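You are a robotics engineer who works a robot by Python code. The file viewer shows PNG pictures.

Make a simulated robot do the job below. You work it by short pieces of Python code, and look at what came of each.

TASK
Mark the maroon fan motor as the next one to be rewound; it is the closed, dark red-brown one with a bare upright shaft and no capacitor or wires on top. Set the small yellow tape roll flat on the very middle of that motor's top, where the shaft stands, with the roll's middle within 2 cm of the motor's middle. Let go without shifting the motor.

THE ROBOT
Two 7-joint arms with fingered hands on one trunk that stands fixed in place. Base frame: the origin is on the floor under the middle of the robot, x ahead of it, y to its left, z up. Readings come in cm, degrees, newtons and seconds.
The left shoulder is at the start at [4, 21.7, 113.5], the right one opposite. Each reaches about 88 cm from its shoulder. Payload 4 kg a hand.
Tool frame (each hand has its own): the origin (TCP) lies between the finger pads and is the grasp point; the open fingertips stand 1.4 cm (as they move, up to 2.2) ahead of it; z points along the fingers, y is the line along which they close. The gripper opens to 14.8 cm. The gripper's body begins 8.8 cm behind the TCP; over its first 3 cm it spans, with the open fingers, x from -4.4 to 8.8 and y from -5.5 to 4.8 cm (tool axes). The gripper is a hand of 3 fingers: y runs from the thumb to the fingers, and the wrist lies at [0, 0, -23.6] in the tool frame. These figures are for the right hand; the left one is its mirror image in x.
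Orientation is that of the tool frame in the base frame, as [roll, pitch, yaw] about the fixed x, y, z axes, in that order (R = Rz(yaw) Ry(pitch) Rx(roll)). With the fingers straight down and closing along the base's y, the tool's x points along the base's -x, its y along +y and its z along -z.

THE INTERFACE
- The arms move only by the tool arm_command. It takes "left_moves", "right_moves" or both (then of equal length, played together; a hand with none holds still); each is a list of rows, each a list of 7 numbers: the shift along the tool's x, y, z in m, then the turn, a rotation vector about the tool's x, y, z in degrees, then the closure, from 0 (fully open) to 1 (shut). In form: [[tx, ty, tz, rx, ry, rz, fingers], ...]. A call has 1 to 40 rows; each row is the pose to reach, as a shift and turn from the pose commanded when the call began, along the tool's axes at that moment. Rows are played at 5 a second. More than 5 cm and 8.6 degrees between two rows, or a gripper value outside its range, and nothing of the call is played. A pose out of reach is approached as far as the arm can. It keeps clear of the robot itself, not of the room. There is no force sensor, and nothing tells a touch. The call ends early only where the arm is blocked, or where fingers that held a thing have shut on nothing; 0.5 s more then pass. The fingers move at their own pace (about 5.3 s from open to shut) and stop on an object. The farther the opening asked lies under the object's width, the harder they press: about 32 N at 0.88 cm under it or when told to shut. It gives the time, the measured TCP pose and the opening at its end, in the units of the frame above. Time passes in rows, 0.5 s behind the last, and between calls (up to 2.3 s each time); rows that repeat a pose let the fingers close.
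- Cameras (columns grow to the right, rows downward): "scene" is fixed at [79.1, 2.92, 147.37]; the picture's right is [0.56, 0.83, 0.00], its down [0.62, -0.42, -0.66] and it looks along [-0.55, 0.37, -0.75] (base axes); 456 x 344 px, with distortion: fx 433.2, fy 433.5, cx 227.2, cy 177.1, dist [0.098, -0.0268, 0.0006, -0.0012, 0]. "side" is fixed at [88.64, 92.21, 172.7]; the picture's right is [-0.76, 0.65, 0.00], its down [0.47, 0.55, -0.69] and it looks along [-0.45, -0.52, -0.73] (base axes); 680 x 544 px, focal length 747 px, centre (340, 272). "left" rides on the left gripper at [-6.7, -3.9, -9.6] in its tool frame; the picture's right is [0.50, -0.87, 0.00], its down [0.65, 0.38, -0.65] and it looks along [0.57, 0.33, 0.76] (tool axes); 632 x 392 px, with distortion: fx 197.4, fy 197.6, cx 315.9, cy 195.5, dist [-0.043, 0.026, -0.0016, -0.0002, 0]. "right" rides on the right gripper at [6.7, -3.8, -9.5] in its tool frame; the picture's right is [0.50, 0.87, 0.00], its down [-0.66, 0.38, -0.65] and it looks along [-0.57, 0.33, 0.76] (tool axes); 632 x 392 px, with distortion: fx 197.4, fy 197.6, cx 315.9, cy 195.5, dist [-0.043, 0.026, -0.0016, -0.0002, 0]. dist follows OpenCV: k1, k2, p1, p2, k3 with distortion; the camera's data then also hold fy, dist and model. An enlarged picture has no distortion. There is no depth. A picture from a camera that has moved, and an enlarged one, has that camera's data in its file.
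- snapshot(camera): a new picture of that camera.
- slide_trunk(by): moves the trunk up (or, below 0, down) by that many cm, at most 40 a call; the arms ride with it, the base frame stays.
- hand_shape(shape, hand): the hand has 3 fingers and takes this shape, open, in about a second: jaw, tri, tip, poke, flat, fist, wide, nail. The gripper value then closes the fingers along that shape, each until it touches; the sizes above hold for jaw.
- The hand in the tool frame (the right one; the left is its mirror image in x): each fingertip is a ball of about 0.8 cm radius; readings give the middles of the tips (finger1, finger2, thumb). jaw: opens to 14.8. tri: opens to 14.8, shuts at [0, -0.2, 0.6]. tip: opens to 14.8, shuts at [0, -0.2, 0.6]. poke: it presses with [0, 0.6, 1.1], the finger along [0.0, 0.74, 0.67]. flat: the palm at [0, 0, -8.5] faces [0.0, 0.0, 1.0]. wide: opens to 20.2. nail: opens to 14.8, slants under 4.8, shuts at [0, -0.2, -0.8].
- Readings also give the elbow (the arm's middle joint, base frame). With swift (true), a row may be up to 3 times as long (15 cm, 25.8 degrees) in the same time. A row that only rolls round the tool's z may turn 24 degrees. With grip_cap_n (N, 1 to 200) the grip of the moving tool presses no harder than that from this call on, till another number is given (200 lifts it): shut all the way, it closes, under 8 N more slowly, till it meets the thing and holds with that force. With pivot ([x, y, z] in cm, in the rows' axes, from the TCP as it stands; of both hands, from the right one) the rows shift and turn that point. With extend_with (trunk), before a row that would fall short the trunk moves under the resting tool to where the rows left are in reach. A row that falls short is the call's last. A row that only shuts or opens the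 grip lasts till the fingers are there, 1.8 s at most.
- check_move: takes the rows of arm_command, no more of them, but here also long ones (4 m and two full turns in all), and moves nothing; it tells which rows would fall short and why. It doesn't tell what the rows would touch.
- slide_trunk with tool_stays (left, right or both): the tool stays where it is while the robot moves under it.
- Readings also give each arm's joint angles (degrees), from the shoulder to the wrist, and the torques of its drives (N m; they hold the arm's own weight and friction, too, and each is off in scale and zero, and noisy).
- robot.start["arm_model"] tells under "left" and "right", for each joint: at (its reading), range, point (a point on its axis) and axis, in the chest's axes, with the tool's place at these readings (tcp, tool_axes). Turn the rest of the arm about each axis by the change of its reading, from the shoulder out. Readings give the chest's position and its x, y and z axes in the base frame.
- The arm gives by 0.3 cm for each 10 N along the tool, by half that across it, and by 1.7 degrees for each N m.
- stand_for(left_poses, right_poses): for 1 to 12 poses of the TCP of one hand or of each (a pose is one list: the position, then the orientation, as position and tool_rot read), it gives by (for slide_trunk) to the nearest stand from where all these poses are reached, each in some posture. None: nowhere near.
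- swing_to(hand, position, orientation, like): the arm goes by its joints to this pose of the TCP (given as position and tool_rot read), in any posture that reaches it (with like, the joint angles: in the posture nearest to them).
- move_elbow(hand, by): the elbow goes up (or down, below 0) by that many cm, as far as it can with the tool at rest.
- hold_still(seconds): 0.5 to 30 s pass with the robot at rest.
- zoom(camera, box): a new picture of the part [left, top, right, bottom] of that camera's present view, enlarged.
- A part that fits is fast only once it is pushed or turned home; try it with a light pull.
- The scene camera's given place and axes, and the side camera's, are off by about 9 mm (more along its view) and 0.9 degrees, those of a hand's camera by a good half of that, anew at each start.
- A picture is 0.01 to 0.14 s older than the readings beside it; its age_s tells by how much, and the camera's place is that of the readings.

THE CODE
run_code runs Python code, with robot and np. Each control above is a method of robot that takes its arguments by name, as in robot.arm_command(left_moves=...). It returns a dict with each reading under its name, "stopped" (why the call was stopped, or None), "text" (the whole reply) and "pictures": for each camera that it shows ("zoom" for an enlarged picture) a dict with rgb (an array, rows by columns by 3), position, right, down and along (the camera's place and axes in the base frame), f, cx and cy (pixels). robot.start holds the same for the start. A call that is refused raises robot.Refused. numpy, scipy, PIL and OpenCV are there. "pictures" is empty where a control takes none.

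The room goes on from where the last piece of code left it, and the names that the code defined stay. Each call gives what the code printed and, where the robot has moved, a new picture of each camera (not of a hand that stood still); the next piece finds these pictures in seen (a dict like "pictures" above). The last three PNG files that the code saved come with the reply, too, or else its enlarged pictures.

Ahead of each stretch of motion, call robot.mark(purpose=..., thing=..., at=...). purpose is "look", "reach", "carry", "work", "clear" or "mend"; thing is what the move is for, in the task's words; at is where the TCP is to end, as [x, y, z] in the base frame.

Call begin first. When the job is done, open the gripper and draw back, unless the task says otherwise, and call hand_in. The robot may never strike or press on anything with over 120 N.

Request:
begin()

```text
The code runs in /workdir/runs/start0.
clock: 0.0
left_position: [38.2, 40.21, 106.79]
left_tool_rot: [-179.9, 0.0, 180.0]
left_grip_width: 14.77
left_shape: jaw
left_fingertips: [[-7.06, 4.07, 0.64], [7.09, 4.13, 0.6], [-0.07, -8.25, 0.55]]
left_joint angles: [111.2, 71.3, -82.7, 110.9, -133.2, 147.9, -106.6]
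left_joint torques: [10.65, -4.62, 5.9, -1.8, 0.12, 0.09, -0.09]
left_elbow: [17.06, 55.31, 119.22]
right_position: [44.38, 8.79, 104.49]
right_tool_rot: [-180.0, -0.1, -179.9]
right_grip_width: 14.8
right_shape: jaw
right_fingertips: [[7.13, 4.11, 0.59], [-7.07, 4.08, 0.56], [0.09, -8.2, 0.62]]
right_joint angles: [111.9, 0.2, -92.1, 83.9, -103.6, 109.9, 137.8]
right_joint torques: [16.63, 2.61, 5.96, -2.67, -0.05, 0.06, -0.12]
right_elbow: [38.27, -18.86, 127.02]
trunk travel left (down, up): [-30.5, 20.1]
chest position: [0.55, 0.25, 113.37]
chest axes: [[1.0, 0.0004, -0.004], [-0.0004, 1.0, -0.0022], [0.004, 0.0022, 1.0]]
at 0 s; pictures: scene, right, left, side
```

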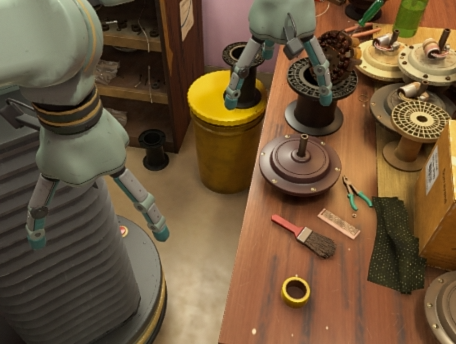

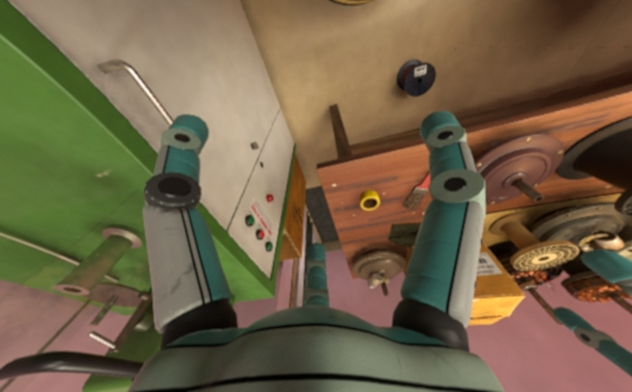

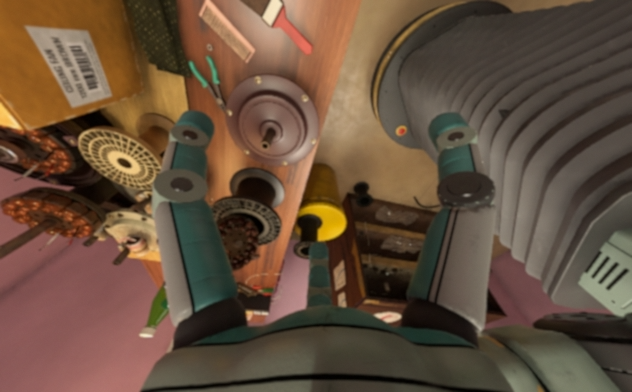

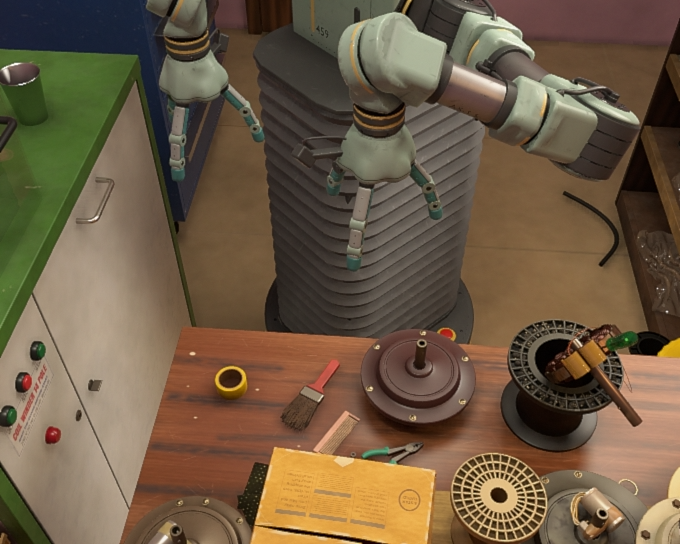

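```python
from PIL import Image
import cv2, json
S=robot.start
print(S.keys())
for k,p in S['pictures'].items():
    print(k,{a:(b if a!='rgb' else b.shape) for a,b in p.items()})
print(json.dumps(S['arm_model'],default=str))
Z={}
def zoom(name,cam,box):
    r=robot.zoom(camera=cam,box=box)
    p=r['pictures']['zoom']; Z[name]=p
    print(name,{a:(b if a!='rgb' else b.shape) for a,b in p.items()})
    return p
zoom('side_tape','side',[190,345,274,419])
zoom('side_motor','side',[348,310,488,440])
zoom('scene_tape','scene',[262,260,332,325])
```

```text
dict_keys(['stopped', 'text', 'clock', 'left_position', 'left_tool_rot', 'left_grip_width', 'left_shape', 'left_fingertips', 'left_joint angles', 'left_joint torques', 'left_elbow', 'right_position', 'right_tool_rot', 'right_grip_width', 'right_shape', 'right_fingertips', 'right_joint angles', 'right_joint torques', 'right_elbow', 'trunk travel left (down, up)', 'chest position', 'chest axes', 'pictures', 'arm_model'])
scene {'position': array([ 79.1 ,   2.92, 147.37]), 'right': array([0.5623, 0.827 , 0.    ]), 'down': array([ 0.6203, -0.4217, -0.6614]), 'along': array([-0.5469,  0.3719, -0.75  ]), 'f': 433.2, 'cx': 227.2, 'cy': 177.1, 'fy': 433.5, 'dist': array([ 0.098 , -0.0268,  0.0006, -0.0012,  0.    ]), 'model': 'radial', 'age_s': 0.017, 'rgb': (344, 456, 3)}
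right {'position': array([ 37.63,   4.91, 113.91]), 'right': array([-0.5008,  0.8655, -0.001 ]), 'down': array([0.6548, 0.3797, 0.6535]), 'along': array([ 0.566 ,  0.3266, -0.7569]), 'f': 197.4, 'cx': 315.9, 'cy': 195.5, 'fy': 197.6, 'dist': array([-0.043 ,  0.026 , -0.0016, -0.0002,  0.    ]), 'model': 'radial', 'age_s': 0.029, 'rgb': (392, 632, 3)}
left {'position': array([ 44.95,  36.36, 116.44]), 'right': array([-0.4972, -0.8676,  0.0009]), 'down': array([-0.6559,  0.3766,  0.6541]), 'along': array([-0.5679,  0.3246, -0.7563]), 'f': 197.4, 'cx': 315.9, 'cy': 195.5, 'fy': 197.6, 'dist': array([-0.043 ,  0.026 , -0.0016, -0.0002,  0.    ]), 'model': 'radial', 'age_s': 0.023, 'rgb': (392, 632, 3)}
side {'position': array([ 88.64,  92.21, 172.7 ]), 'right': array([-0.7611,  0.6487,  0.    ]), 'down': array([ 0.4706,  0.5521, -0.6883]), 'along': array([-0.4465, -0.5238, -0.7254]), 'f': 747.3, 'cx': 340.0, 'cy': 272.0, 'age_s': 0.03, 'rgb': (544, 680, 3)}
{"left": {"at": [111.2, 71.26, -82.71, 110.85, -133.18, 147.89, -106.63], "range": [[-66.0, 170.0], [-23.0, 147.0], [-147.0, 147.0], [2.0, 144.0], [-164.0, 164.0], [-164.0, 164.0], [-172.0, 172.0]], "point": [[3.54, 14.39, 0.13], [3.54, 21.4, 0.15], [6.82, 31.77, 1.46], [16.95, 55.02, 5.9], [24.61, 51.68, 10.17], [37.21, 39.67, 17.5], [37.26, 39.69, 12.0]], "axis": [[0.0, -1.0, -0.0022], [-0.3655, -0.0021, 0.9308], [-0.2991, -0.9467, -0.1196], [0.4744, -0.0388, -0.8794], [-0.6673, 0.6358, -0.388], [-0.2523, 0.8278, 0.5011], [-0.0079, -0.0035, 1.0]], "slides": [false, false, false, false, false, false, false], "tcp": [37.4, 39.76, -6.06], "tool_axes": [[-1.0, -0.0006, -0.0079], [-0.0007, 1.0, 0.0035], [0.0079, 0.0035, -1.0]]}, "right": {"at": [111.93, 0.2, -92.14, 83.88, -103.63, 109.89, 137.82], "range": [[-66.0, 170.0],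 [-23.0, 147.0], [-147.0, 147.0], [2.0, 144.0], [-164.0, 164.0], [-164.0, 164.0], [-172.0, 172.0]], "point": [[3.54, -14.9, 0.06], [3.54, -21.91, 0.05], [13.69, -21.96, 4.18], [37.42, -19.07, 13.73], [41.21, -10.57, 14.95], [43.41, 8.19, 15.13], [43.44, 8.21, 9.63]], "axis": [[0.0, -1.0, -0.0022], [0.3771, 0.0021, -0.9262], [0.9262, -0.0044, 0.3771], [-0.3768, 0.0352, 0.9256], [0.116, 0.9932, 0.0094], [-0.6385, 0.5829, -0.5025], [0.007, 0.0037, -1.0]], "slides": [false, false, false, false, false, false, false], "tcp": [43.57, 8.28, -8.44], "tool_axes": [[-1.0, -0.0006, -0.007], [-0.0006, 1.0, 0.0037], [0.007, 0.0037, -1.0]]}}
side_tape {'position': array([ 88.64,  92.21, 172.7 ]), 'right': array([-0.7611,  0.6487,  0.    ]), 'down': array([ 0.4706,  0.5521, -0.6883]), 'along': array([-0.4465, -0.5238, -0.7254]), 'f': 5493.8, 'cx': 1133.9, 'cy': -536.6, 'age_s': 0.03, 'rgb': (544, 680, 3)}
side_motor {'position': array([ 88.64,  92.21, 172.7 ]), 'right': array([-0.7611,  0.6487,  0.    ]), 'down': array([ 0.4706,  0.5521, -0.6883]), 'along': array([-0.4465, -0.5238, -0.7254]), 'f': 3127.2, 'cx': 13.6, 'cy': -159.0, 'age_s': 0.03, 'rgb': (544, 680, 3)}
scene_tape {'position': array([ 79.1 ,   2.92, 147.37]), 'right': array([0.5623, 0.827 , 0.    ]), 'down': array([ 0.6203, -0.4217, -0.6614]), 'along': array([-0.5469,  0.3719, -0.75  ]), 'f': 2347.5, 'cx': -147.1, 'cy': -445.1, 'age_s': 0.017, 'rgb': (347, 456, 3)}
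at 0 s; pictures: 002_zoom.png, 003_zoom.png, 004_zoom.png
```

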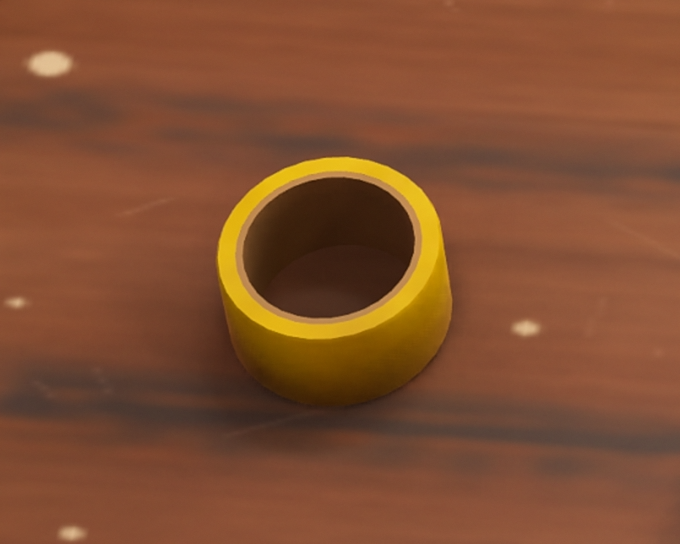

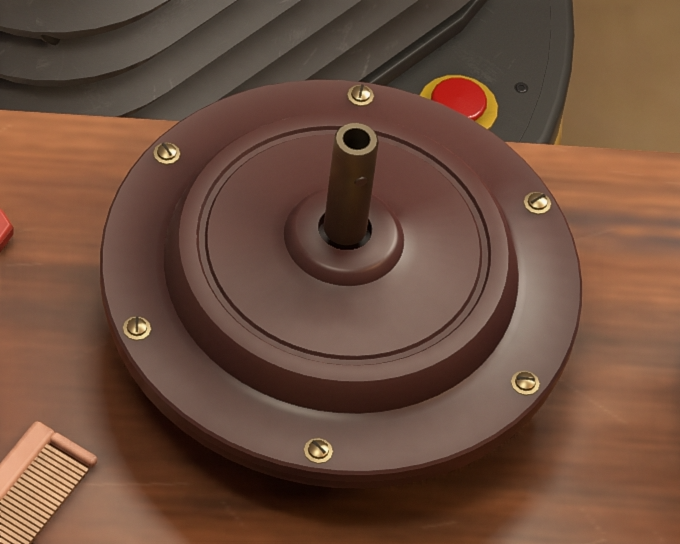

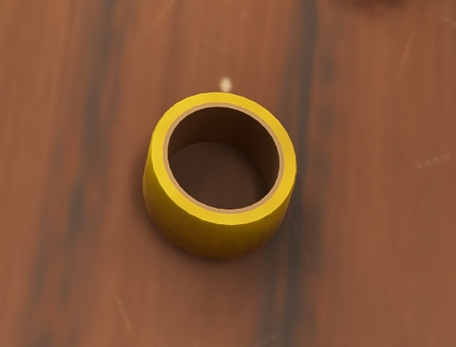

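```python
zoom('scene_motor','scene',[252,122,352,210])
zoom('left_motor','left',[215,65,335,175])
zoom('right_motor','right',[465,120,585,215])
```

```text
scene_motor {'position': array([ 79.1 ,   2.92, 147.37]), 'right': array([0.5623, 0.827 , 0.    ]), 'down': array([ 0.6203, -0.4217, -0.6614]), 'along': array([-0.5469,  0.3719, -0.75  ]), 'f': 1711.2, 'cx': -65.8, 'cy': 217.1, 'age_s': 0.017, 'rgb': (347, 456, 3)}
left_motor {'position': array([ 44.95,  36.36, 116.44]), 'right': array([-0.4972, -0.8676,  0.0009]), 'down': array([-0.6559,  0.3766,  0.6541]), 'along': array([-0.5679,  0.3246, -0.7563]), 'f': 688.6, 'cx': 461.0, 'cy': 460.7, 'age_s': 0.023, 'rgb': (389, 632, 3)}
right_motor {'position': array([ 37.63,   4.91, 113.91]), 'right': array([-0.5008,  0.8655, -0.001 ]), 'down': array([0.6548, 0.3797, 0.6535]), 'along': array([ 0.566 ,  0.3266, -0.7569]), 'f': 795.3, 'cx': -527.6, 'cy': 308.2, 'age_s': 0.029, 'rgb': (389, 632, 3)}
at 0 s; pictures: 005_zoom.png, 006_zoom.png, 007_zoom.png
```

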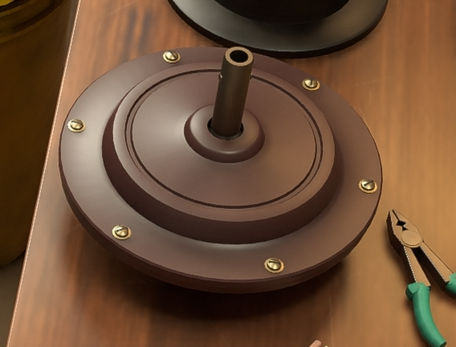

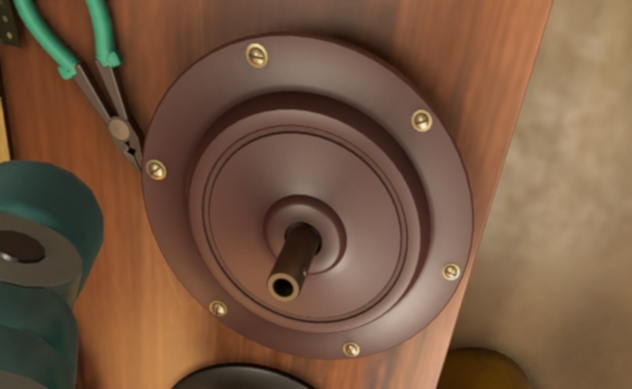

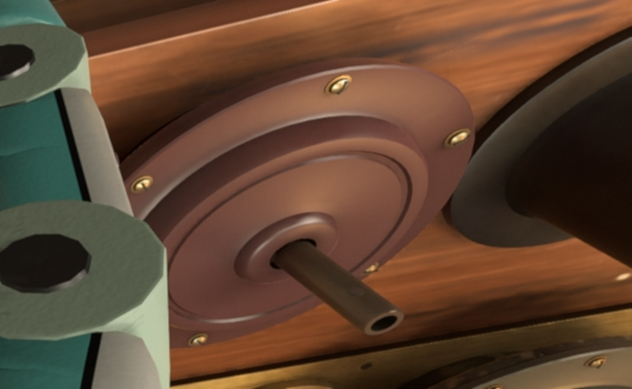

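```python
zoom('right_tape','right',[325,165,425,230])
zoom('left_tools','left',[170,0,330,110])
zoom('side_tools','side',[170,320,440,480])
```

```text
right_tape {'position': array([ 37.63,   4.91, 113.91]), 'right': array([-0.5008,  0.8655, -0.001 ]), 'down': array([0.6548, 0.3797, 0.6535]), 'along': array([ 0.566 ,  0.3266, -0.7569]), 'f': 1168.8, 'cx': -38.3, 'cy': 182.1, 'age_s': 0.029, 'rgb': (389, 632, 3)}
left_tools {'position': array([ 44.95,  36.36, 116.44]), 'right': array([-0.4972, -0.8676,  0.0009]), 'down': array([-0.6559,  0.3766,  0.6541]), 'along': array([-0.5679,  0.3246, -0.7563]), 'f': 687.1, 'cx': 549.1, 'cy': 688.3, 'age_s': 0.023, 'rgb': (389, 632, 3)}
side_tools {'position': array([ 88.64,  92.21, 172.7 ]), 'right': array([-0.7611,  0.6487,  0.    ]), 'down': array([ 0.4706,  0.5521, -0.6883]), 'along': array([-0.4465, -0.5238, -0.7254]), 'f': 1882.1, 'cx': 428.1, 'cy': -50.4, 'age_s': 0.03, 'rgb': (544, 680, 3)}
at 0 s; pictures: 008_zoom.png, 009_zoom.png, 010_zoom.png
```

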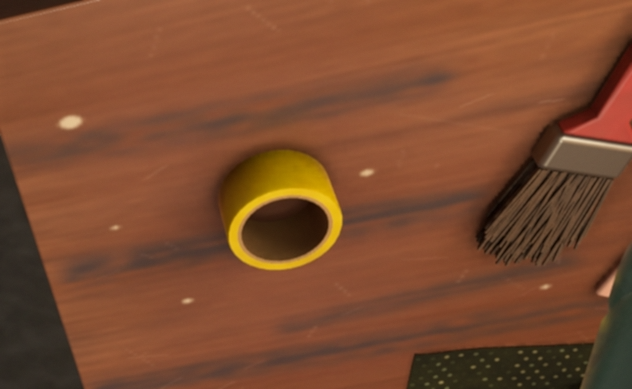

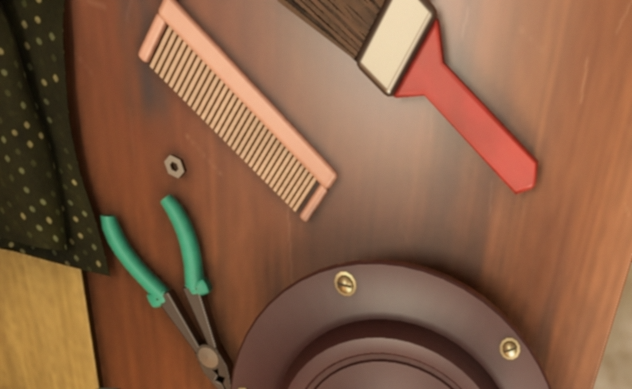

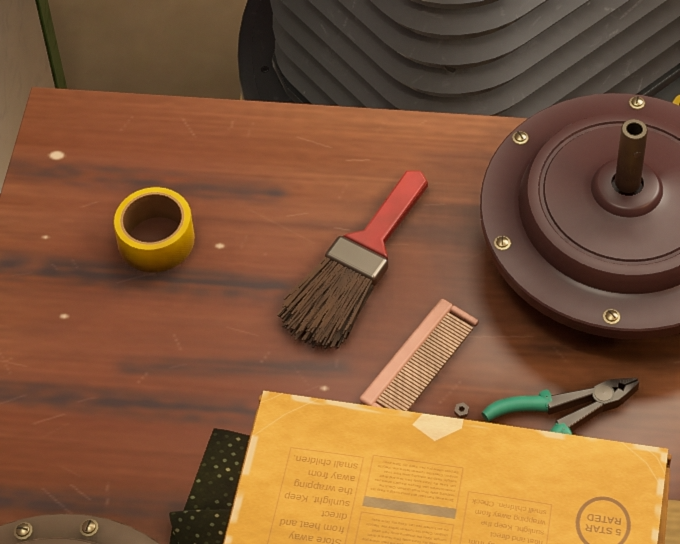

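```python
from scipy.spatial.transform import Rotation as Rot
from scipy.optimize import least_squares
np.set_printoptions(precision=2,suppress=True)
def ray(p,u,v):
    if 'dist' in p:
        K=np.array([[p['f'],0,p['cx']],[0,p.get('fy',p['f']),p['cy']],[0,0,1]])
        x,y=cv2.undistortPoints(np.array([[[u,v]]],float),K,np.array(p['dist'],float))[0,0]
    else:
        x,y=(u-p['cx'])/p['f'],(v-p['cy'])/p['f']
    d=np.array(p['along'])+x*np.array(p['right'])+y*np.array(p['down'])
    return np.array(p['position'],float),d/np.linalg.norm(d)
def tri(obs):
    A=np.zeros((3,3));b=np.zeros(3);rs=[]
    for n,u,v in obs:
        o,d=ray(Z[n] if isinstance(n,str) else n,u,v);M=np.eye(3)-np.outer(d,d);A+=M;b+=M@o;rs.append((o,M))
    X=np.linalg.solve(A,b)
    return X,np.array([np.linalg.norm(M@(X-o)) for o,M in rs])
def onz(n,u,v,z):
    o,d=ray(Z[n] if isinstance(n,str) else n,u,v);return o+d*(z-o[2])/d[2]
print('tip',tri([('side_motor',356.5,139),('scene_motor',238.5,56),('left_motor',283,287),('right_motor',384,323)]))
print('tape',tri([('side_tape',329.5,247.5),('scene_tape',223.5,158),('right_tape',285,229)]))
scr={'side_motor':[(360,94),(538,202),(525,382),(318,450),(136,327),(167,153)],
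'scene_motor':[(171,57),(311,84),(368,186),(273,265),(121,232),(76,125)],
'left_motor':[(257,55),(421,121),(451,272),(351,350),(218,308),(155,170)],
'right_motor':[(338,86),(458,138),(372,268),(198,340),(142,185)]}
for n,l in scr.items():
    print(n,[onz(n,u,v,80)[:2] for u,v in l])
print('spot',tri([('side_tape',50,63),('right_tape',70,122)]))
print('spot2',tri([('side_tape',526,327.5),('right_tape',366.5,173),('scene_tape',225.5,85)]))
print('nut',tri([('side_tools',461.5,409),('left_tools',174.5,166.5)]))
zoom('scene_tools','scene',[240,190,380,344])
```

```text
tip (array([37.15, 49.76, 89.16]), array([0.25, 0.67, 0.3 , 0.75]))
tape (array([58.12, 31.5 , 80.55]), array([0.54, 0.69, 0.22]))
side_motor [array([30.16, 43.87]), array([28.77, 51.75]), array([34.9 , 56.84]), array([42.37, 54.12]), array([43.74, 46.26]), array([37.64, 41.21])]
scene_motor [array([27.49, 54.4 ]), array([33.64, 59.51]), array([41.16, 56.71]), array([42.44, 48.84]), array([36.3 , 43.79]), array([28.77, 46.59])]
left_motor [array([43.86, 47.84]), array([37.67, 42.75]), array([30.11, 45.47]), array([28.75, 53.39]), array([34.97, 58.48]), array([42.48, 55.81])]
right_motor [array([31.79, 46.82]), array([30.28, 54.68]), array([36.19, 60.05]), array([43.9 , 57.35]), array([39.32, 44.25])]
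spot (array([59.66, 22.39, 78.16]), array([0.06, 0.06]))
spot2 (array([55.47, 34.22, 78.23]), array([0.52, 0.32, 0.74]))
nut (array([51.51, 52.1 , 77.37]), array([0.35, 0.35]))
scene_tools {'position': array([ 79.1 ,   2.92, 147.37]), 'right': array([0.56, 0.83, 0.  ]), 'down': array([ 0.62, -0.42, -0.66]), 'along': array([-0.55,  0.37, -0.75]), 'f': 990.3, 'cx': 40.6, 'cy': -29.2, 'age_s': 0.017, 'rgb': (347, 456, 3)}
at 0 s; pictures: 011_zoom.png
```

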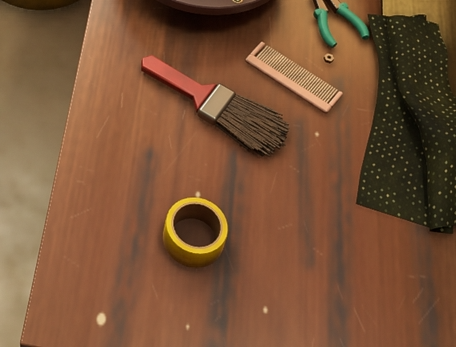

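```python
def Rm(rpy): return Rot.from_euler('xyz',rpy,degrees=True).as_matrix()
def proj(p,X):
    d=np.array(X)-p['position']; z=d@p['along']
    x,y=d@p['right']/z,d@p['down']/z
    if 'dist' in p:
        k1,k2,p1,p2,k3=p['dist'];r2=x*x+y*y;s=1+k1*r2+k2*r2*r2+k3*r2**3
        x,y=x*s+2*p1*x*y+p2*(r2+2*x*x),y*s+p1*(r2+2*y*y)+2*p2*x*y
    return np.array([p['cx']+p['f']*x,p['cy']+p.get('fy',p['f'])*y]).T
tips={}
for h in ['left','right']:
    R=Rm(S[h+'_tool_rot'])
    tips[h]=np.array(S[h+'_position'])+np.array(S[h+'_fingertips'])@R.T
    print(h,tips[h]); 
    for c in ['scene','side']: print(c,proj(S['pictures'][c],tips[h]))
def save(name,p,pts=None,sc=1):
    im=p['rgb'].copy()
    if sc!=1: im=cv2.resize(im,None,fx=sc,fy=sc,interpolation=cv2.INTER_CUBIC)
    if pts is not None:
        for u,v in np.atleast_2d(proj(p,pts)):
            cv2.circle(im,(int(round((u+.5)*sc-.5)),int(round((v+.5)*sc-.5))),2,(255,0,0),-1)
    Image.fromarray(im).save(name+'.png')
allt=np.vstack([tips['left'],tips['right']])
save('a',zoom('side_lh','side',[290,130,470,280]),allt)
save('b',zoom('side_rh','side',[140,70,290,195]),allt)
save('c',zoom('scene_lh','scene',[210,30,345,125]),allt)
```

```text
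left [[ 45.26  44.28 106.14]
 [ 31.11  44.34 106.18]
 [ 38.27  31.96 106.25]]
scene [[329.34 101.9 ]
 [270.9   56.73]
 [234.36 106.6 ]]
side [[355.5  263.41]
 [436.1  213.74]
 [334.53 189.89]]
right [[ 37.24  12.89 103.91]
 [ 51.44  12.88 103.92]
 [ 44.3    0.59 103.87]]
scene [[114.45 166.61]
 [165.29 239.62]
 [ 40.07 248.28]]
side [[259.41 137.2 ]
 [179.91 175.46]
 [176.92 119.18]]
side_lh {'position': array([ 88.64,  92.21, 172.7 ]), 'right': array([-0.76,  0.65,  0.  ]), 'down': array([ 0.47,  0.55, -0.69]), 'along': array([-0.45, -0.52, -0.73]), 'f': 2710.3, 'cx': 194.9, 'cy': 515.0, 'age_s': 0.03, 'rgb': (544, 680, 3)}
side_rh {'position': array([ 88.64,  92.21, 172.7 ]), 'right': array([-0.76,  0.65,  0.  ]), 'down': array([ 0.47,  0.55, -0.69]), 'along': array([-0.45, -0.52, -0.73]), 'f': 3252.3, 'cx': 884.0, 'cy': 879.1, 'age_s': 0.03, 'rgb': (544, 680, 3)}
scene_lh {'position': array([ 79.1 ,   2.92, 147.37]), 'right': array([0.56, 0.83, 0.  ]), 'down': array([ 0.62, -0.42, -0.66]), 'along': array([-0.55,  0.37, -0.75]), 'f': 1473.2, 'cx': 58.2, 'cy': 508.6, 'age_s': 0.017, 'rgb': (347, 456, 3)}
at 0 s; pictures: a.png, b.png, c.png
```

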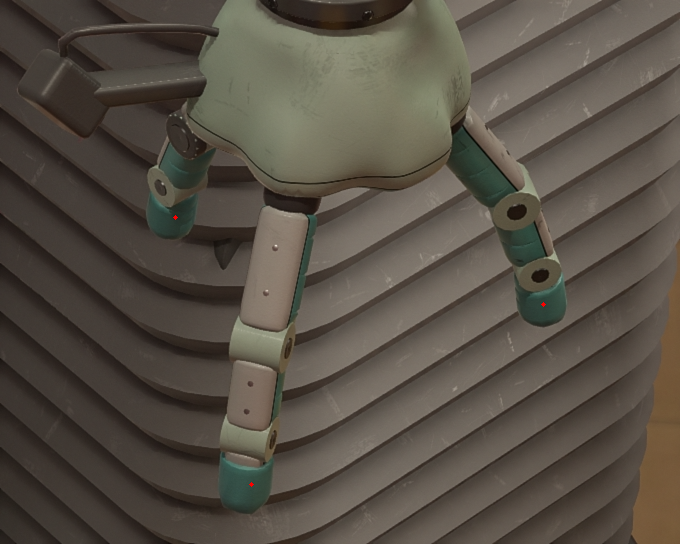

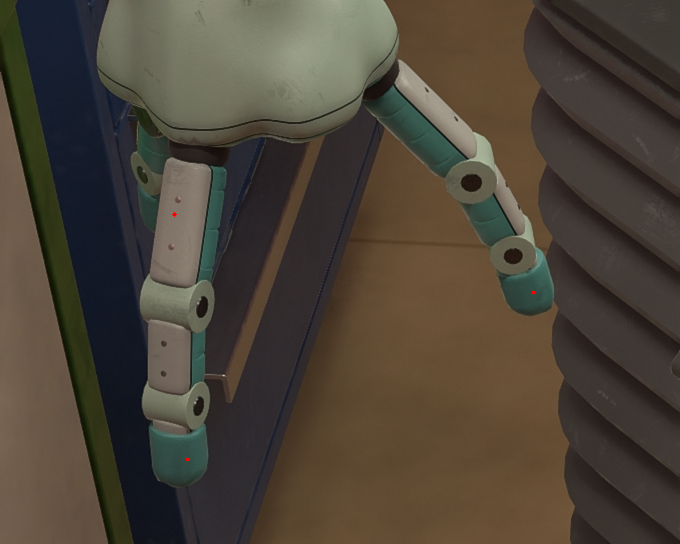

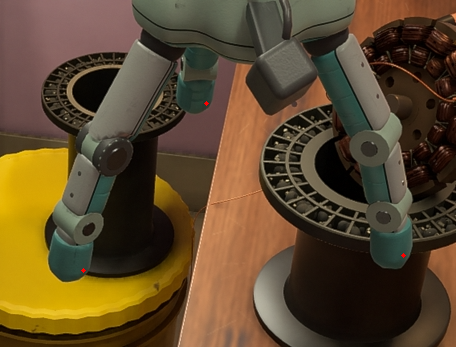

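```python
save('a',zoom('scene_rh','scene',[10,150,190,270]),allt,2)
save('b',zoom('left_f','left',[140,80,500,300]),allt,2)
save('c',zoom('right_f','right',[140,80,500,300]),allt,2)
```

```text
scene_rh {'position': array([ 79.1 ,   2.92, 147.37]), 'right': array([0.56, 0.83, 0.  ]), 'down': array([ 0.62, -0.42, -0.66]), 'along': array([-0.55,  0.37, -0.75]), 'f': 1127.6, 'cx': 552.1, 'cy': 88.3, 'age_s': 0.017, 'rgb': (347, 456, 3)}
left_f {'position': array([ 44.95,  36.36, 116.44]), 'right': array([-0.5 , -0.87,  0.  ]), 'down': array([-0.66,  0.38,  0.65]), 'along': array([-0.57,  0.32, -0.76]), 'f': 340.4, 'cx': 308.6, 'cy': 203.2, 'age_s': 0.023, 'rgb': (389, 632, 3)}
right_f {'position': array([ 37.63,   4.91, 113.91]), 'right': array([-0.5 ,  0.87, -0.  ]), 'down': array([0.65, 0.38, 0.65]), 'along': array([ 0.57,  0.33, -0.76]), 'f': 340.4, 'cx': 308.6, 'cy': 203.2, 'age_s': 0.029, 'rgb': (389, 632, 3)}
at 0 s; pictures: a.png, b.png, c.png
```

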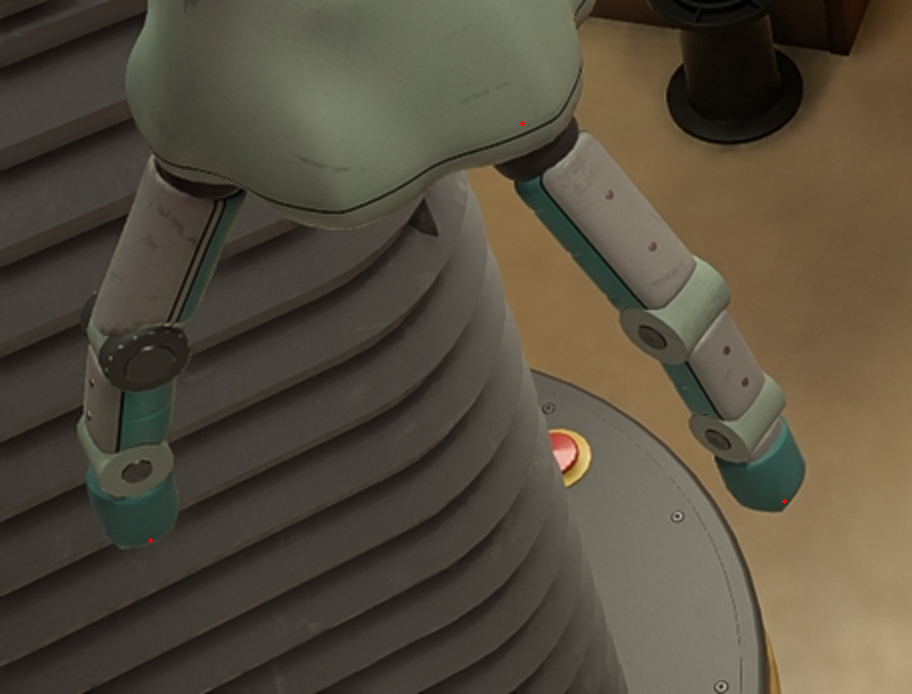

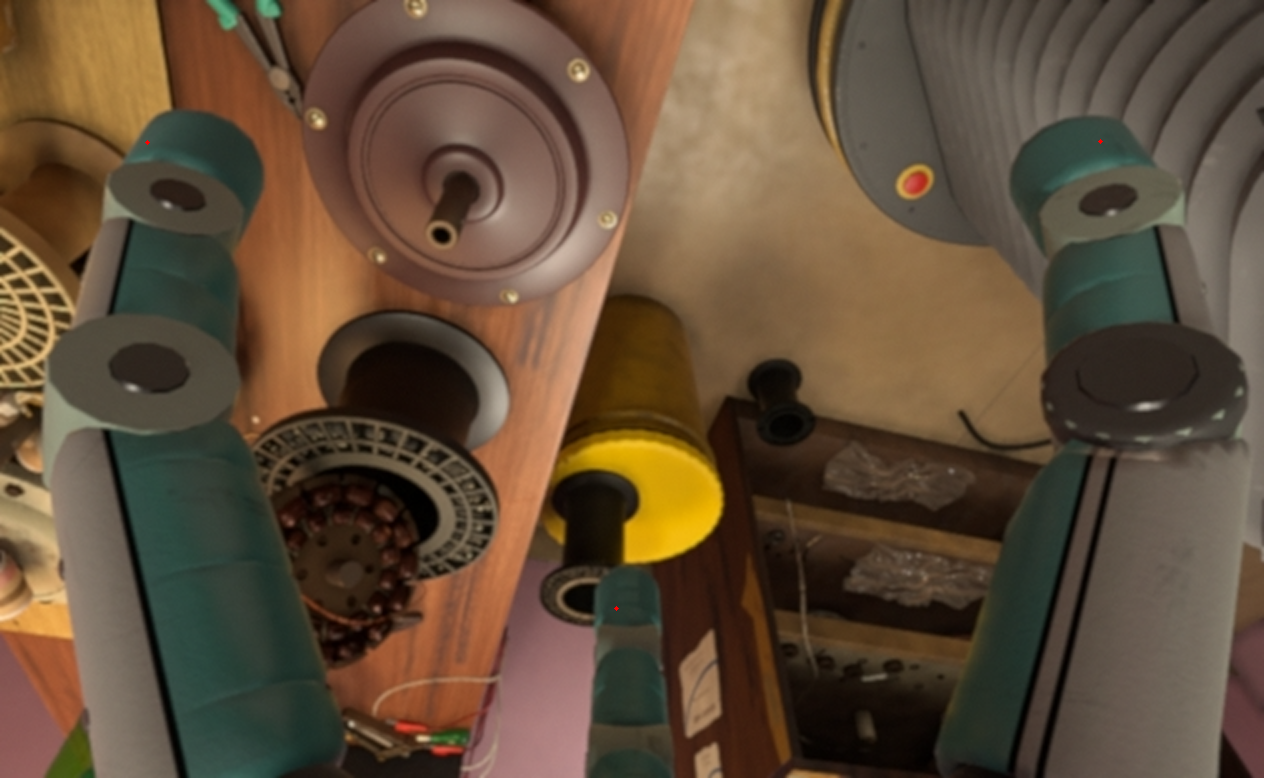

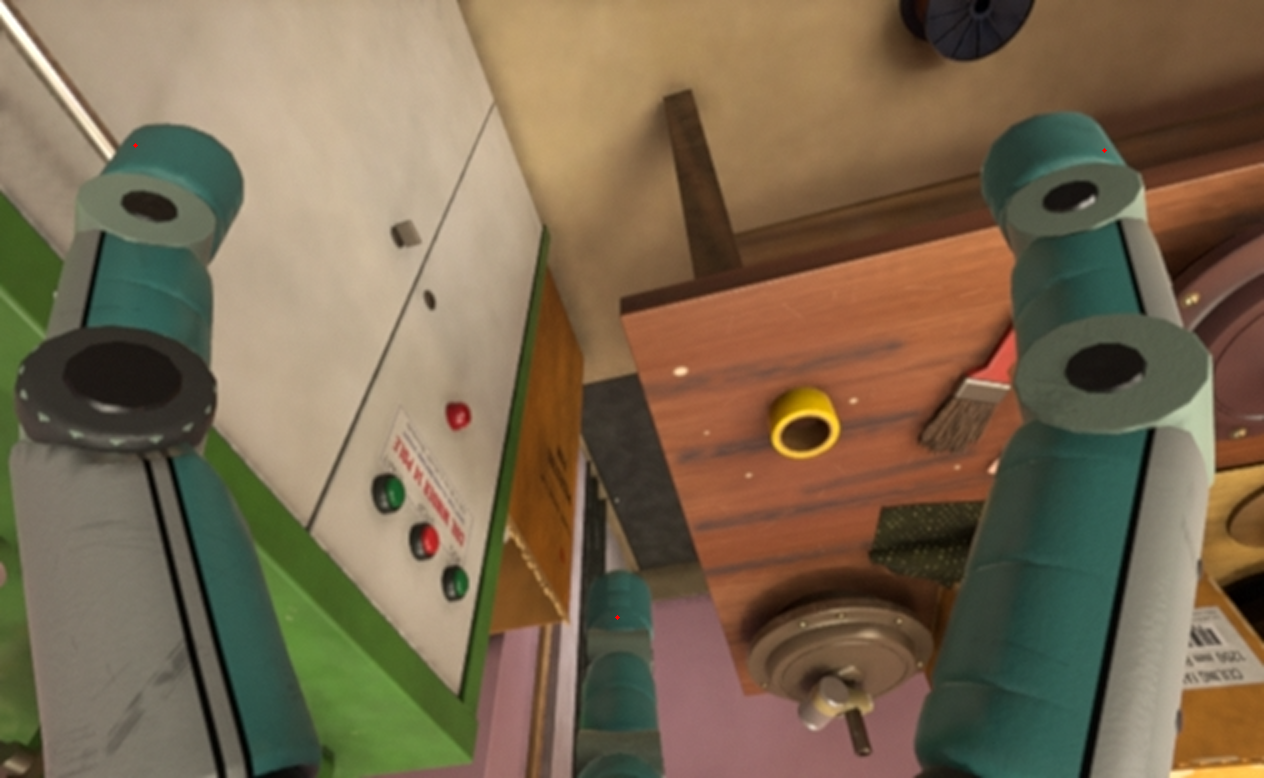

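```python
camof=lambda n:n.split('_')[0]
P={
'tip':[('side_motor',356.5,139),('scene_motor',238.5,56),('left_motor',283,287),('right_motor',384,323)],
'tape':[('side_tape',329.5,247.5),('scene_tape',223.5,158),('right_tape',285,229)],
'sA':[('side_motor',360,94),('scene_motor',76,125),('left_motor',451,272),('right_motor',338,86)],
'sB':[('side_motor',538,202),('scene_motor',171,57),('left_motor',351,350),('right_motor',458,138)],
'sC':[('side_motor',525,382),('scene_motor',311,84),('left_motor',218,308)],
'sD':[('side_motor',318,450),('scene_motor',368,186),('left_motor',155,170),('right_motor',198,340)],
'sE':[('side_motor',136,327),('scene_motor',273,265),('left_motor',257,55)],
'sF':[('side_motor',167,153),('scene_motor',121,232),('left_motor',421,121),('right_motor',142,185)],
't1':[('side_tape',50,63),('right_tape',70,122),('scene_tools',101,319)],
't2':[('side_tape',526,327.5),('right_tape',366.5,173),('scene_tape',225.5,85)],
't3':[('side_tape',16,302),('right_tape',115,227.5),('scene_tools',187.5,327)],
't4':[('side_tape',71,533),('right_tape',187.5,301),('scene_tools',265.5,310)],
't5':[('side_tools',324,388),('right_tape',545.5,287),('scene_tools',317,134)],
'nut':[('side_tools',461.5,409),('left_tools',174.5,166.5),('scene_tools',328.5,57.5)],
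'estop':[('side_motor',459,98),('left_f',457.5,91)],
'brush':[('side_tools',415,171),('left_tools',526,190),('scene_tools',142,62)],
}
K=[(tips['left'][0],'side_lh',245,490),(tips['left'][1],'side_lh',541,303),(tips['left'][2],'side_lh',170,217),
(tips['right'][0],'side_rh',527,293),(tips['right'][1],'side_rh',179,461),
(tips['left'][0],'scene_lh',391,250),(tips['left'][1],'scene_lh',194,96),(tips['left'][2],'scene_lh',69,262),
(tips['right'][1],'scene_rh',382.5,238.5),(tips['right'][2],'scene_rh',67,256.5)]
cams=['scene','side','left','right']
C={c:np.zeros(6) for c in cams}
def fix(p,c6):
    B=np.array([p['right'],p['down'],p['along']]).T
    q=dict(p);q['position']=p['position']+B@c6[:3]
    B2=B@Rot.from_rotvec(np.radians(c6[3:])).as_matrix()
    q['right'],q['down'],q['along']=B2.T
    return q
def BA():
    global C,PX,ztab
    names=list(P)
    x0=np.concatenate([np.zeros(24),np.concatenate([tri(P[n])[0] for n in names]),[78,82]])
    def res(x):
        c={k:x[6*i:6*i+6] for i,k in enumerate(cams)};r=[]
        for k in cams:
            s=np.array([.5,.5,.9,.55,.55,.55])*(1 if k in('scene','side') else .55)
            r+=list(c[k]/s)
        F={}
        def g(n):
            if n not in F: F[n]=fix(Z[n],c[camof(n)])
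            return F[n]
        for i,n in enumerate(names):
            X=x[24+3*i:27+3*i]
            for z,u,v in P[n]:
                q=g(z);dist=(X-q['position'])@q['along']
                r+=list((proj(q,X)-[u,v])/q['f']*dist/(0.15 if n in('estop','brush') else 0.05))
            if n[0]=='t' and n[1].isdigit(): r.append((X[2]-x[-2])/0.02)
            if n[0]=='s' and len(n)==2: r.append((X[2]-x[-1])/0.04)
        for X,z,u,v in K:
            q=g(z);dist=(X-q['position'])@q['along']
            r+=list((proj(q,X)-[u,v])/q['f']*dist/0.2)
        return np.array(r)
    s=least_squares(res,x0)
    x=s.x;C={k:x[6*i:6*i+6] for i,k in enumerate(cams)}
    cov=np.linalg.inv(s.jac.T@s.jac);sd=np.sqrt(np.diag(cov))
    PX={n:x[24+3*i:27+3*i] for i,n in enumerate(names)};ztab=x[-2]
    print('cost',s.cost,len(s.fun),'max',abs(s.fun).max(),C)
    for i,n in enumerate(names):print(n,PX[n],sd[24+3*i:27+3*i])
    print(x[-2:])
BA()
FZ=lambda n:fix(Z[n],C[camof(n)])
zt=PX['tape'][2]
for n,l in [('side_tape',[(218,256),(441,238),(340,157),(322,338),(243,255),(415,240)]),('scene_tape',[(151,150),(297,166),(223,92),(223,224)])]:
    print(n,[np.linalg.norm(onz(FZ(n),u,v,zt)-PX['tape']).round(2) for u,v in l])
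def circ(c,r,n=40): 
    a=np.linspace(0,2*np.pi,n,endpoint=False);return np.array(c)+r*np.c_[np.cos(a),np.sin(a),0*a]
print('base',tri([(FZ('side_motor'),345,229),(FZ('scene_motor'),226,127),(FZ('left_motor'),303,241),(FZ('right_motor'),293,254)]))
```

```text
cost 21.74357938335619 159 max 2.5014402055308924 {'scene': array([ 0.48,  0.15, -0.52, -0.29,  0.05, -0.38]), 'side': array([ 0.5 , -0.31,  0.92, -0.11, -0.17,  0.03]), 'left': array([-0.24, -0.04, -1.12, -0.16, -0.06, -0.15]), 'right': array([ 0.08,  0.05, -1.24,  0.17, -0.17,  0.59])}
tip [37.39 49.99 89.49] [0.13 0.12 0.15]
tape [58.31 31.75 80.54] [0.12 0.11 0.18]
sA [31.51 45.02 82.42] [0.14 0.12 0.17]
sB [30.15 52.61 82.4 ] [0.15 0.14 0.17]
sC [36.08 57.54 82.41] [0.15 0.15 0.18]
sD [43.29 54.94 82.41] [0.14 0.14 0.17]
sE [44.62 47.31 82.42] [0.13 0.12 0.17]
sF [38.73 42.42 82.41] [0.13 0.11 0.17]
t1 [59.38 22.39 78.23] [0.12 0.11 0.19]
t2 [55.63 34.47 78.23] [0.12 0.11 0.19]
t3 [63.25 27.16 78.23] [0.13 0.11 0.19]
t4 [65.4  32.59 78.23] [0.13 0.12 0.19]
t5 [56.81 46.09 78.23] [0.13 0.13 0.19]
nut [51.89 52.2  78.47] [0.14 0.14 0.2 ]
estop [-7.92 19.64 26.02] [1.01 0.57 1.54]
brush [43.42 38.5  78.92] [0.16 0.14 0.27]
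[78.23 82.41]
side_tape [np.float64(2.24), np.float64(2.25), np.float64(2.27), np.float64(2.18), np.float64(1.74), np.float64(1.73)]
scene_tape [np.float64(2.22), np.float64(2.29), np.float64(2.27), np.float64(2.19)]
base (array([37.39, 50.02, 84.5 ]), array([0.02, 0.03, 0.04, 0.01]))
at 0 s; pictures: none, as the robot has not moved
```

```python
mc=PX['tip'][:2]
# hub profile: fit circles on the axis
def fitc(obs,z0=84,r0=2):
    def res(x): return [np.linalg.norm(onz(FZ(n),u,v,x[0])[:2]-mc)-x[1] for n,u,v in obs]
    s=least_squares(res,[z0,r0]);return s.x,s.fun
print('hub foot',fitc([('side_motor',285,236),('side_motor',404,240),('side_motor',344,286),('scene_motor',184,131),('scene_motor',264,137),('scene_motor',224,163),('left_motor',300,195),('left_motor',347,238),('left_motor',263,228)]))
print('hole',fitc([('side_motor',318,230),('side_motor',372,232),('side_motor',344,251),('scene_motor',208,126),('scene_motor',244,129),('scene_motor',225,140),('left_motor',301,222)]))
print('groove',fitc([('side_motor',206,238),('side_motor',481,250),('side_motor',340,357),('side_motor',320,132),('scene_motor',132,128),('scene_motor',316,145),('scene_motor',225,206)],84,5))
print('box corner',tri([(fix(S['pictures']['side'],C['side']),435,470),(fix(S['pictures']['scene'],C['scene']),449,125)]))
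print('box c2', [onz(fix(S['pictures']['side'],C['side']),273,448,z) for z in (90,95,100)])
print('spool top',tri([(fix(S['pictures']['side'],C['side']),565,366),(fix(S['pictures']['scene'],C['scene']),322,78)]))
tp=PX['tape']
save('a',FZ('side_tape'),np.vstack([circ(tp,2.25),circ([tp[0],tp[1],ztab],2.25)]))
save('b',FZ('right_tape'),np.vstack([circ(tp,2.25),circ([tp[0],tp[1],ztab],2.25)]))
R0=Rm([180,0,180])
cur=dict(p=np.array(S['left_position'],float),R=Rm(S['left_tool_rot']))
def rows_for(pts,gs,Rt=None):
    R=cur['R'];n=len(pts);out=[]
    rv=np.zeros(3) if Rt is None else np.degrees(Rot.from_matrix(R.T@Rt).as_rotvec())
    gs=np.broadcast_to(gs,(n,))
    for i,(p,g) in enumerate(zip(pts,gs)):
        out.append([float(a) for a in (*(R.T@(np.array(p)-cur['p'])/100),*(rv*(i+1)/n),g)])
    return out
way=[[58.3,31.7,88],[58.3,31.7,80.5],[57,33,93],[37.4,50,95],[37.4,50,87],[37.4,50,100]]
print(robot.check_move(left_moves=rows_for(way,0.4))['text'])
```

```text
hub foot (array([83.99,  2.06]), array([-0.01,  0.01,  0.01, -0.03,  0.02,  0.  , -0.02,  0.04, -0.01]))
hole (array([84.5 ,  0.93]), array([ 0.01, -0.01,  0.03, -0.07,  0.05, -0.01, -0.01]))
groove (array([83.75,  4.77]), array([ 0.  , -0.03,  0.04,  0.05, -0.07,  0.  ,  0.01]))
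box corner (array([53.45, 67.18, 96.15]), array([0.45, 0.45]))
box c2 [array([63.28, 49.97, 90.  ]), array([64.76, 52.52, 95.  ]), array([ 66.25,  55.07, 100.  ])]
spool top (array([25.27, 65.39, 89.41]), array([0., 0.]))
every row is in reach
left fingertips at the last pose, as now bent (base frame): [[44.4, 54.0, 99.5], [30.2, 54.0, 99.5], [37.3, 41.7, 99.5]]
at 0 s; pictures: scene, side, a.png, b.png
```

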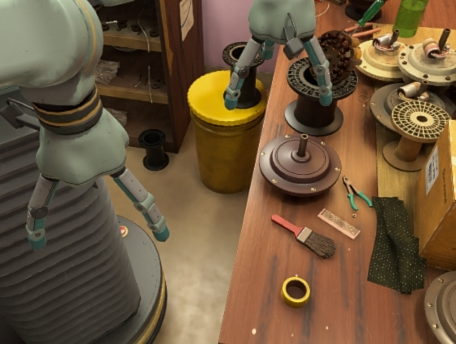

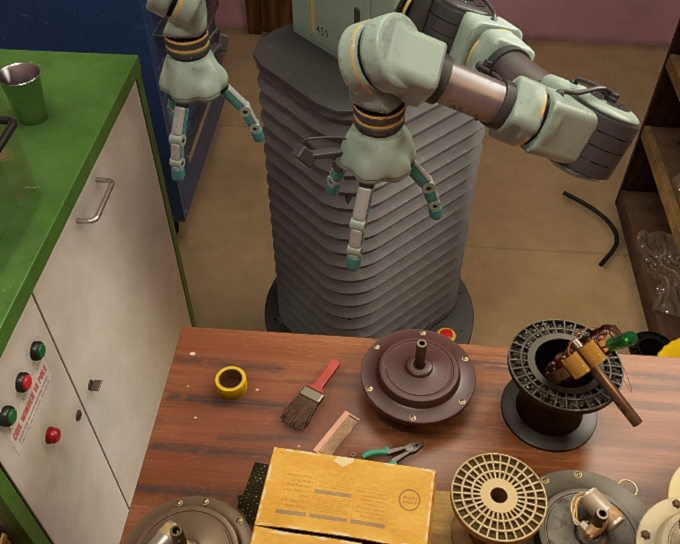

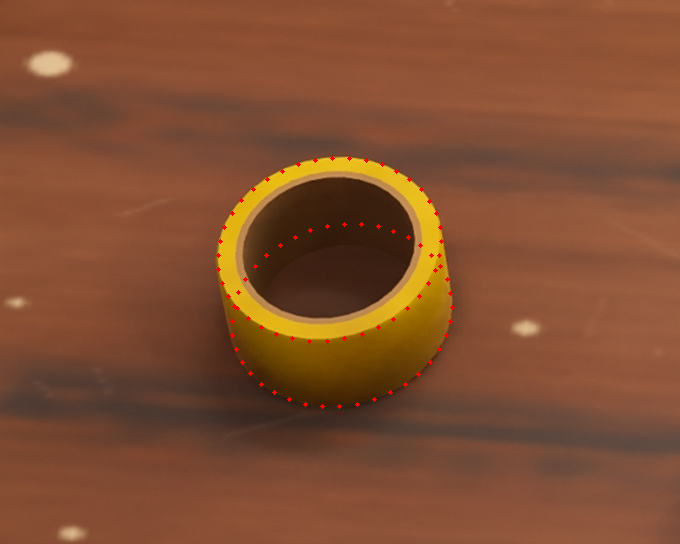

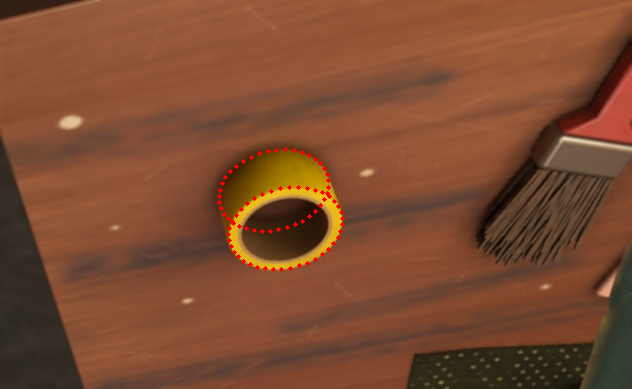

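```python
from math import comb
def bez(ctrl,n):
    ctrl=np.array(ctrl,float);k=len(ctrl)-1
    t=np.linspace(0,1,400)[:,None]
    c=sum(comb(k,i)*t**i*(1-t)**(k-i)*ctrl[i] for i in range(k+1))
    L=np.r_[0,np.cumsum(np.linalg.norm(np.diff(c,axis=0),axis=1))]
    s=np.arange(1,n+1)/n;s=(1-np.cos(np.pi*s))/2*L[-1]
    return np.array([np.interp(s,L,c[:,j]) for j in range(3)]).T
def go(pts,gs,Rt=None,**kw):
    global last
    r=robot.arm_command(left_moves=rows_for(pts,gs,Rt),**kw);last=r
    if r['stopped'] is None:
        cur['p']=np.array(pts[-1],float)
        if Rt is not None: cur['R']=Rt
    print(r['text']);return r
robot.mark(purpose='reach',thing='small yellow tape roll',at=[58.3,31.75,80.6])
r=go(bez([cur['p'],[58.3,31.75,98],[58.3,31.75,86]],14),np.minimum(0.47,np.arange(1,15)*0.04),R0)
p=robot.snapshot(camera='left')['pictures']['left']
u,v=proj(p,tp);print(u,v)
zoom('left_tape2','left',[int(u-150),max(0,int(v-90)),int(u+150),max(0,int(v-90))+186])
```

```text
clock: 4.3
left_position: [58.38, 31.65, 86.14]
left_tool_rot: [-179.9, -0.1, 180.0]
left_grip_width: 7.78
left_shape: jaw
left_fingertips: [[-4.14, 2.31, 0.53], [4.09, 2.37, 0.65], [0.06, -4.69, 0.62]]
left_joint angles: [80.0, 41.9, -77.9, 75.4, -136.2, 114.0, -95.1]
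left_joint torques: [19.55, 2.44, 6.17, 0.15, 0.15, 0.14, -0.07]
left_elbow: [32.81, 43.91, 108.94]
right_position: [44.4, 8.74, 104.46]
right_tool_rot: [-179.9, -0.1, -179.9]
right_grip_width: 14.8
right_shape: jaw
right_fingertips: [[7.13, 4.11, 0.59], [-7.07, 4.08, 0.56], [0.09, -8.2, 0.62]]
right_joint angles: [112.1, 0.1, -92.3, 83.9, -103.4, 109.8, 137.9]
right_joint torques: [16.74, 2.58, 6.01, -2.58, -0.04, 0.06, -0.13]
right_elbow: [37.97, -18.51, 127.3]
left joints allow a turn about the tool's z of: [80.0, -280.0]
trunk travel left (down, up): [-30.5, 20.1]
chest position: [0.53, 0.27, 113.37]
chest axes: [[1.0, 0.0, -0.005], [0.0, 1.0, -0.0017], [0.005, 0.0017, 1.0]]
314.74614159771323 147.21812004722574
left_tape2 {'position': array([65.05, 27.77, 95.86]), 'right': array([-0.5 , -0.87,  0.  ]), 'down': array([-0.66,  0.38,  0.65]), 'along': array([-0.57,  0.33, -0.76]), 'f': 407.8, 'cx': 319.8, 'cy': 289.1, 'age_s': 0.044, 'rgb': (389, 632, 3)}
at 4 s; pictures: scene, left, side, 022_zoom.png
```

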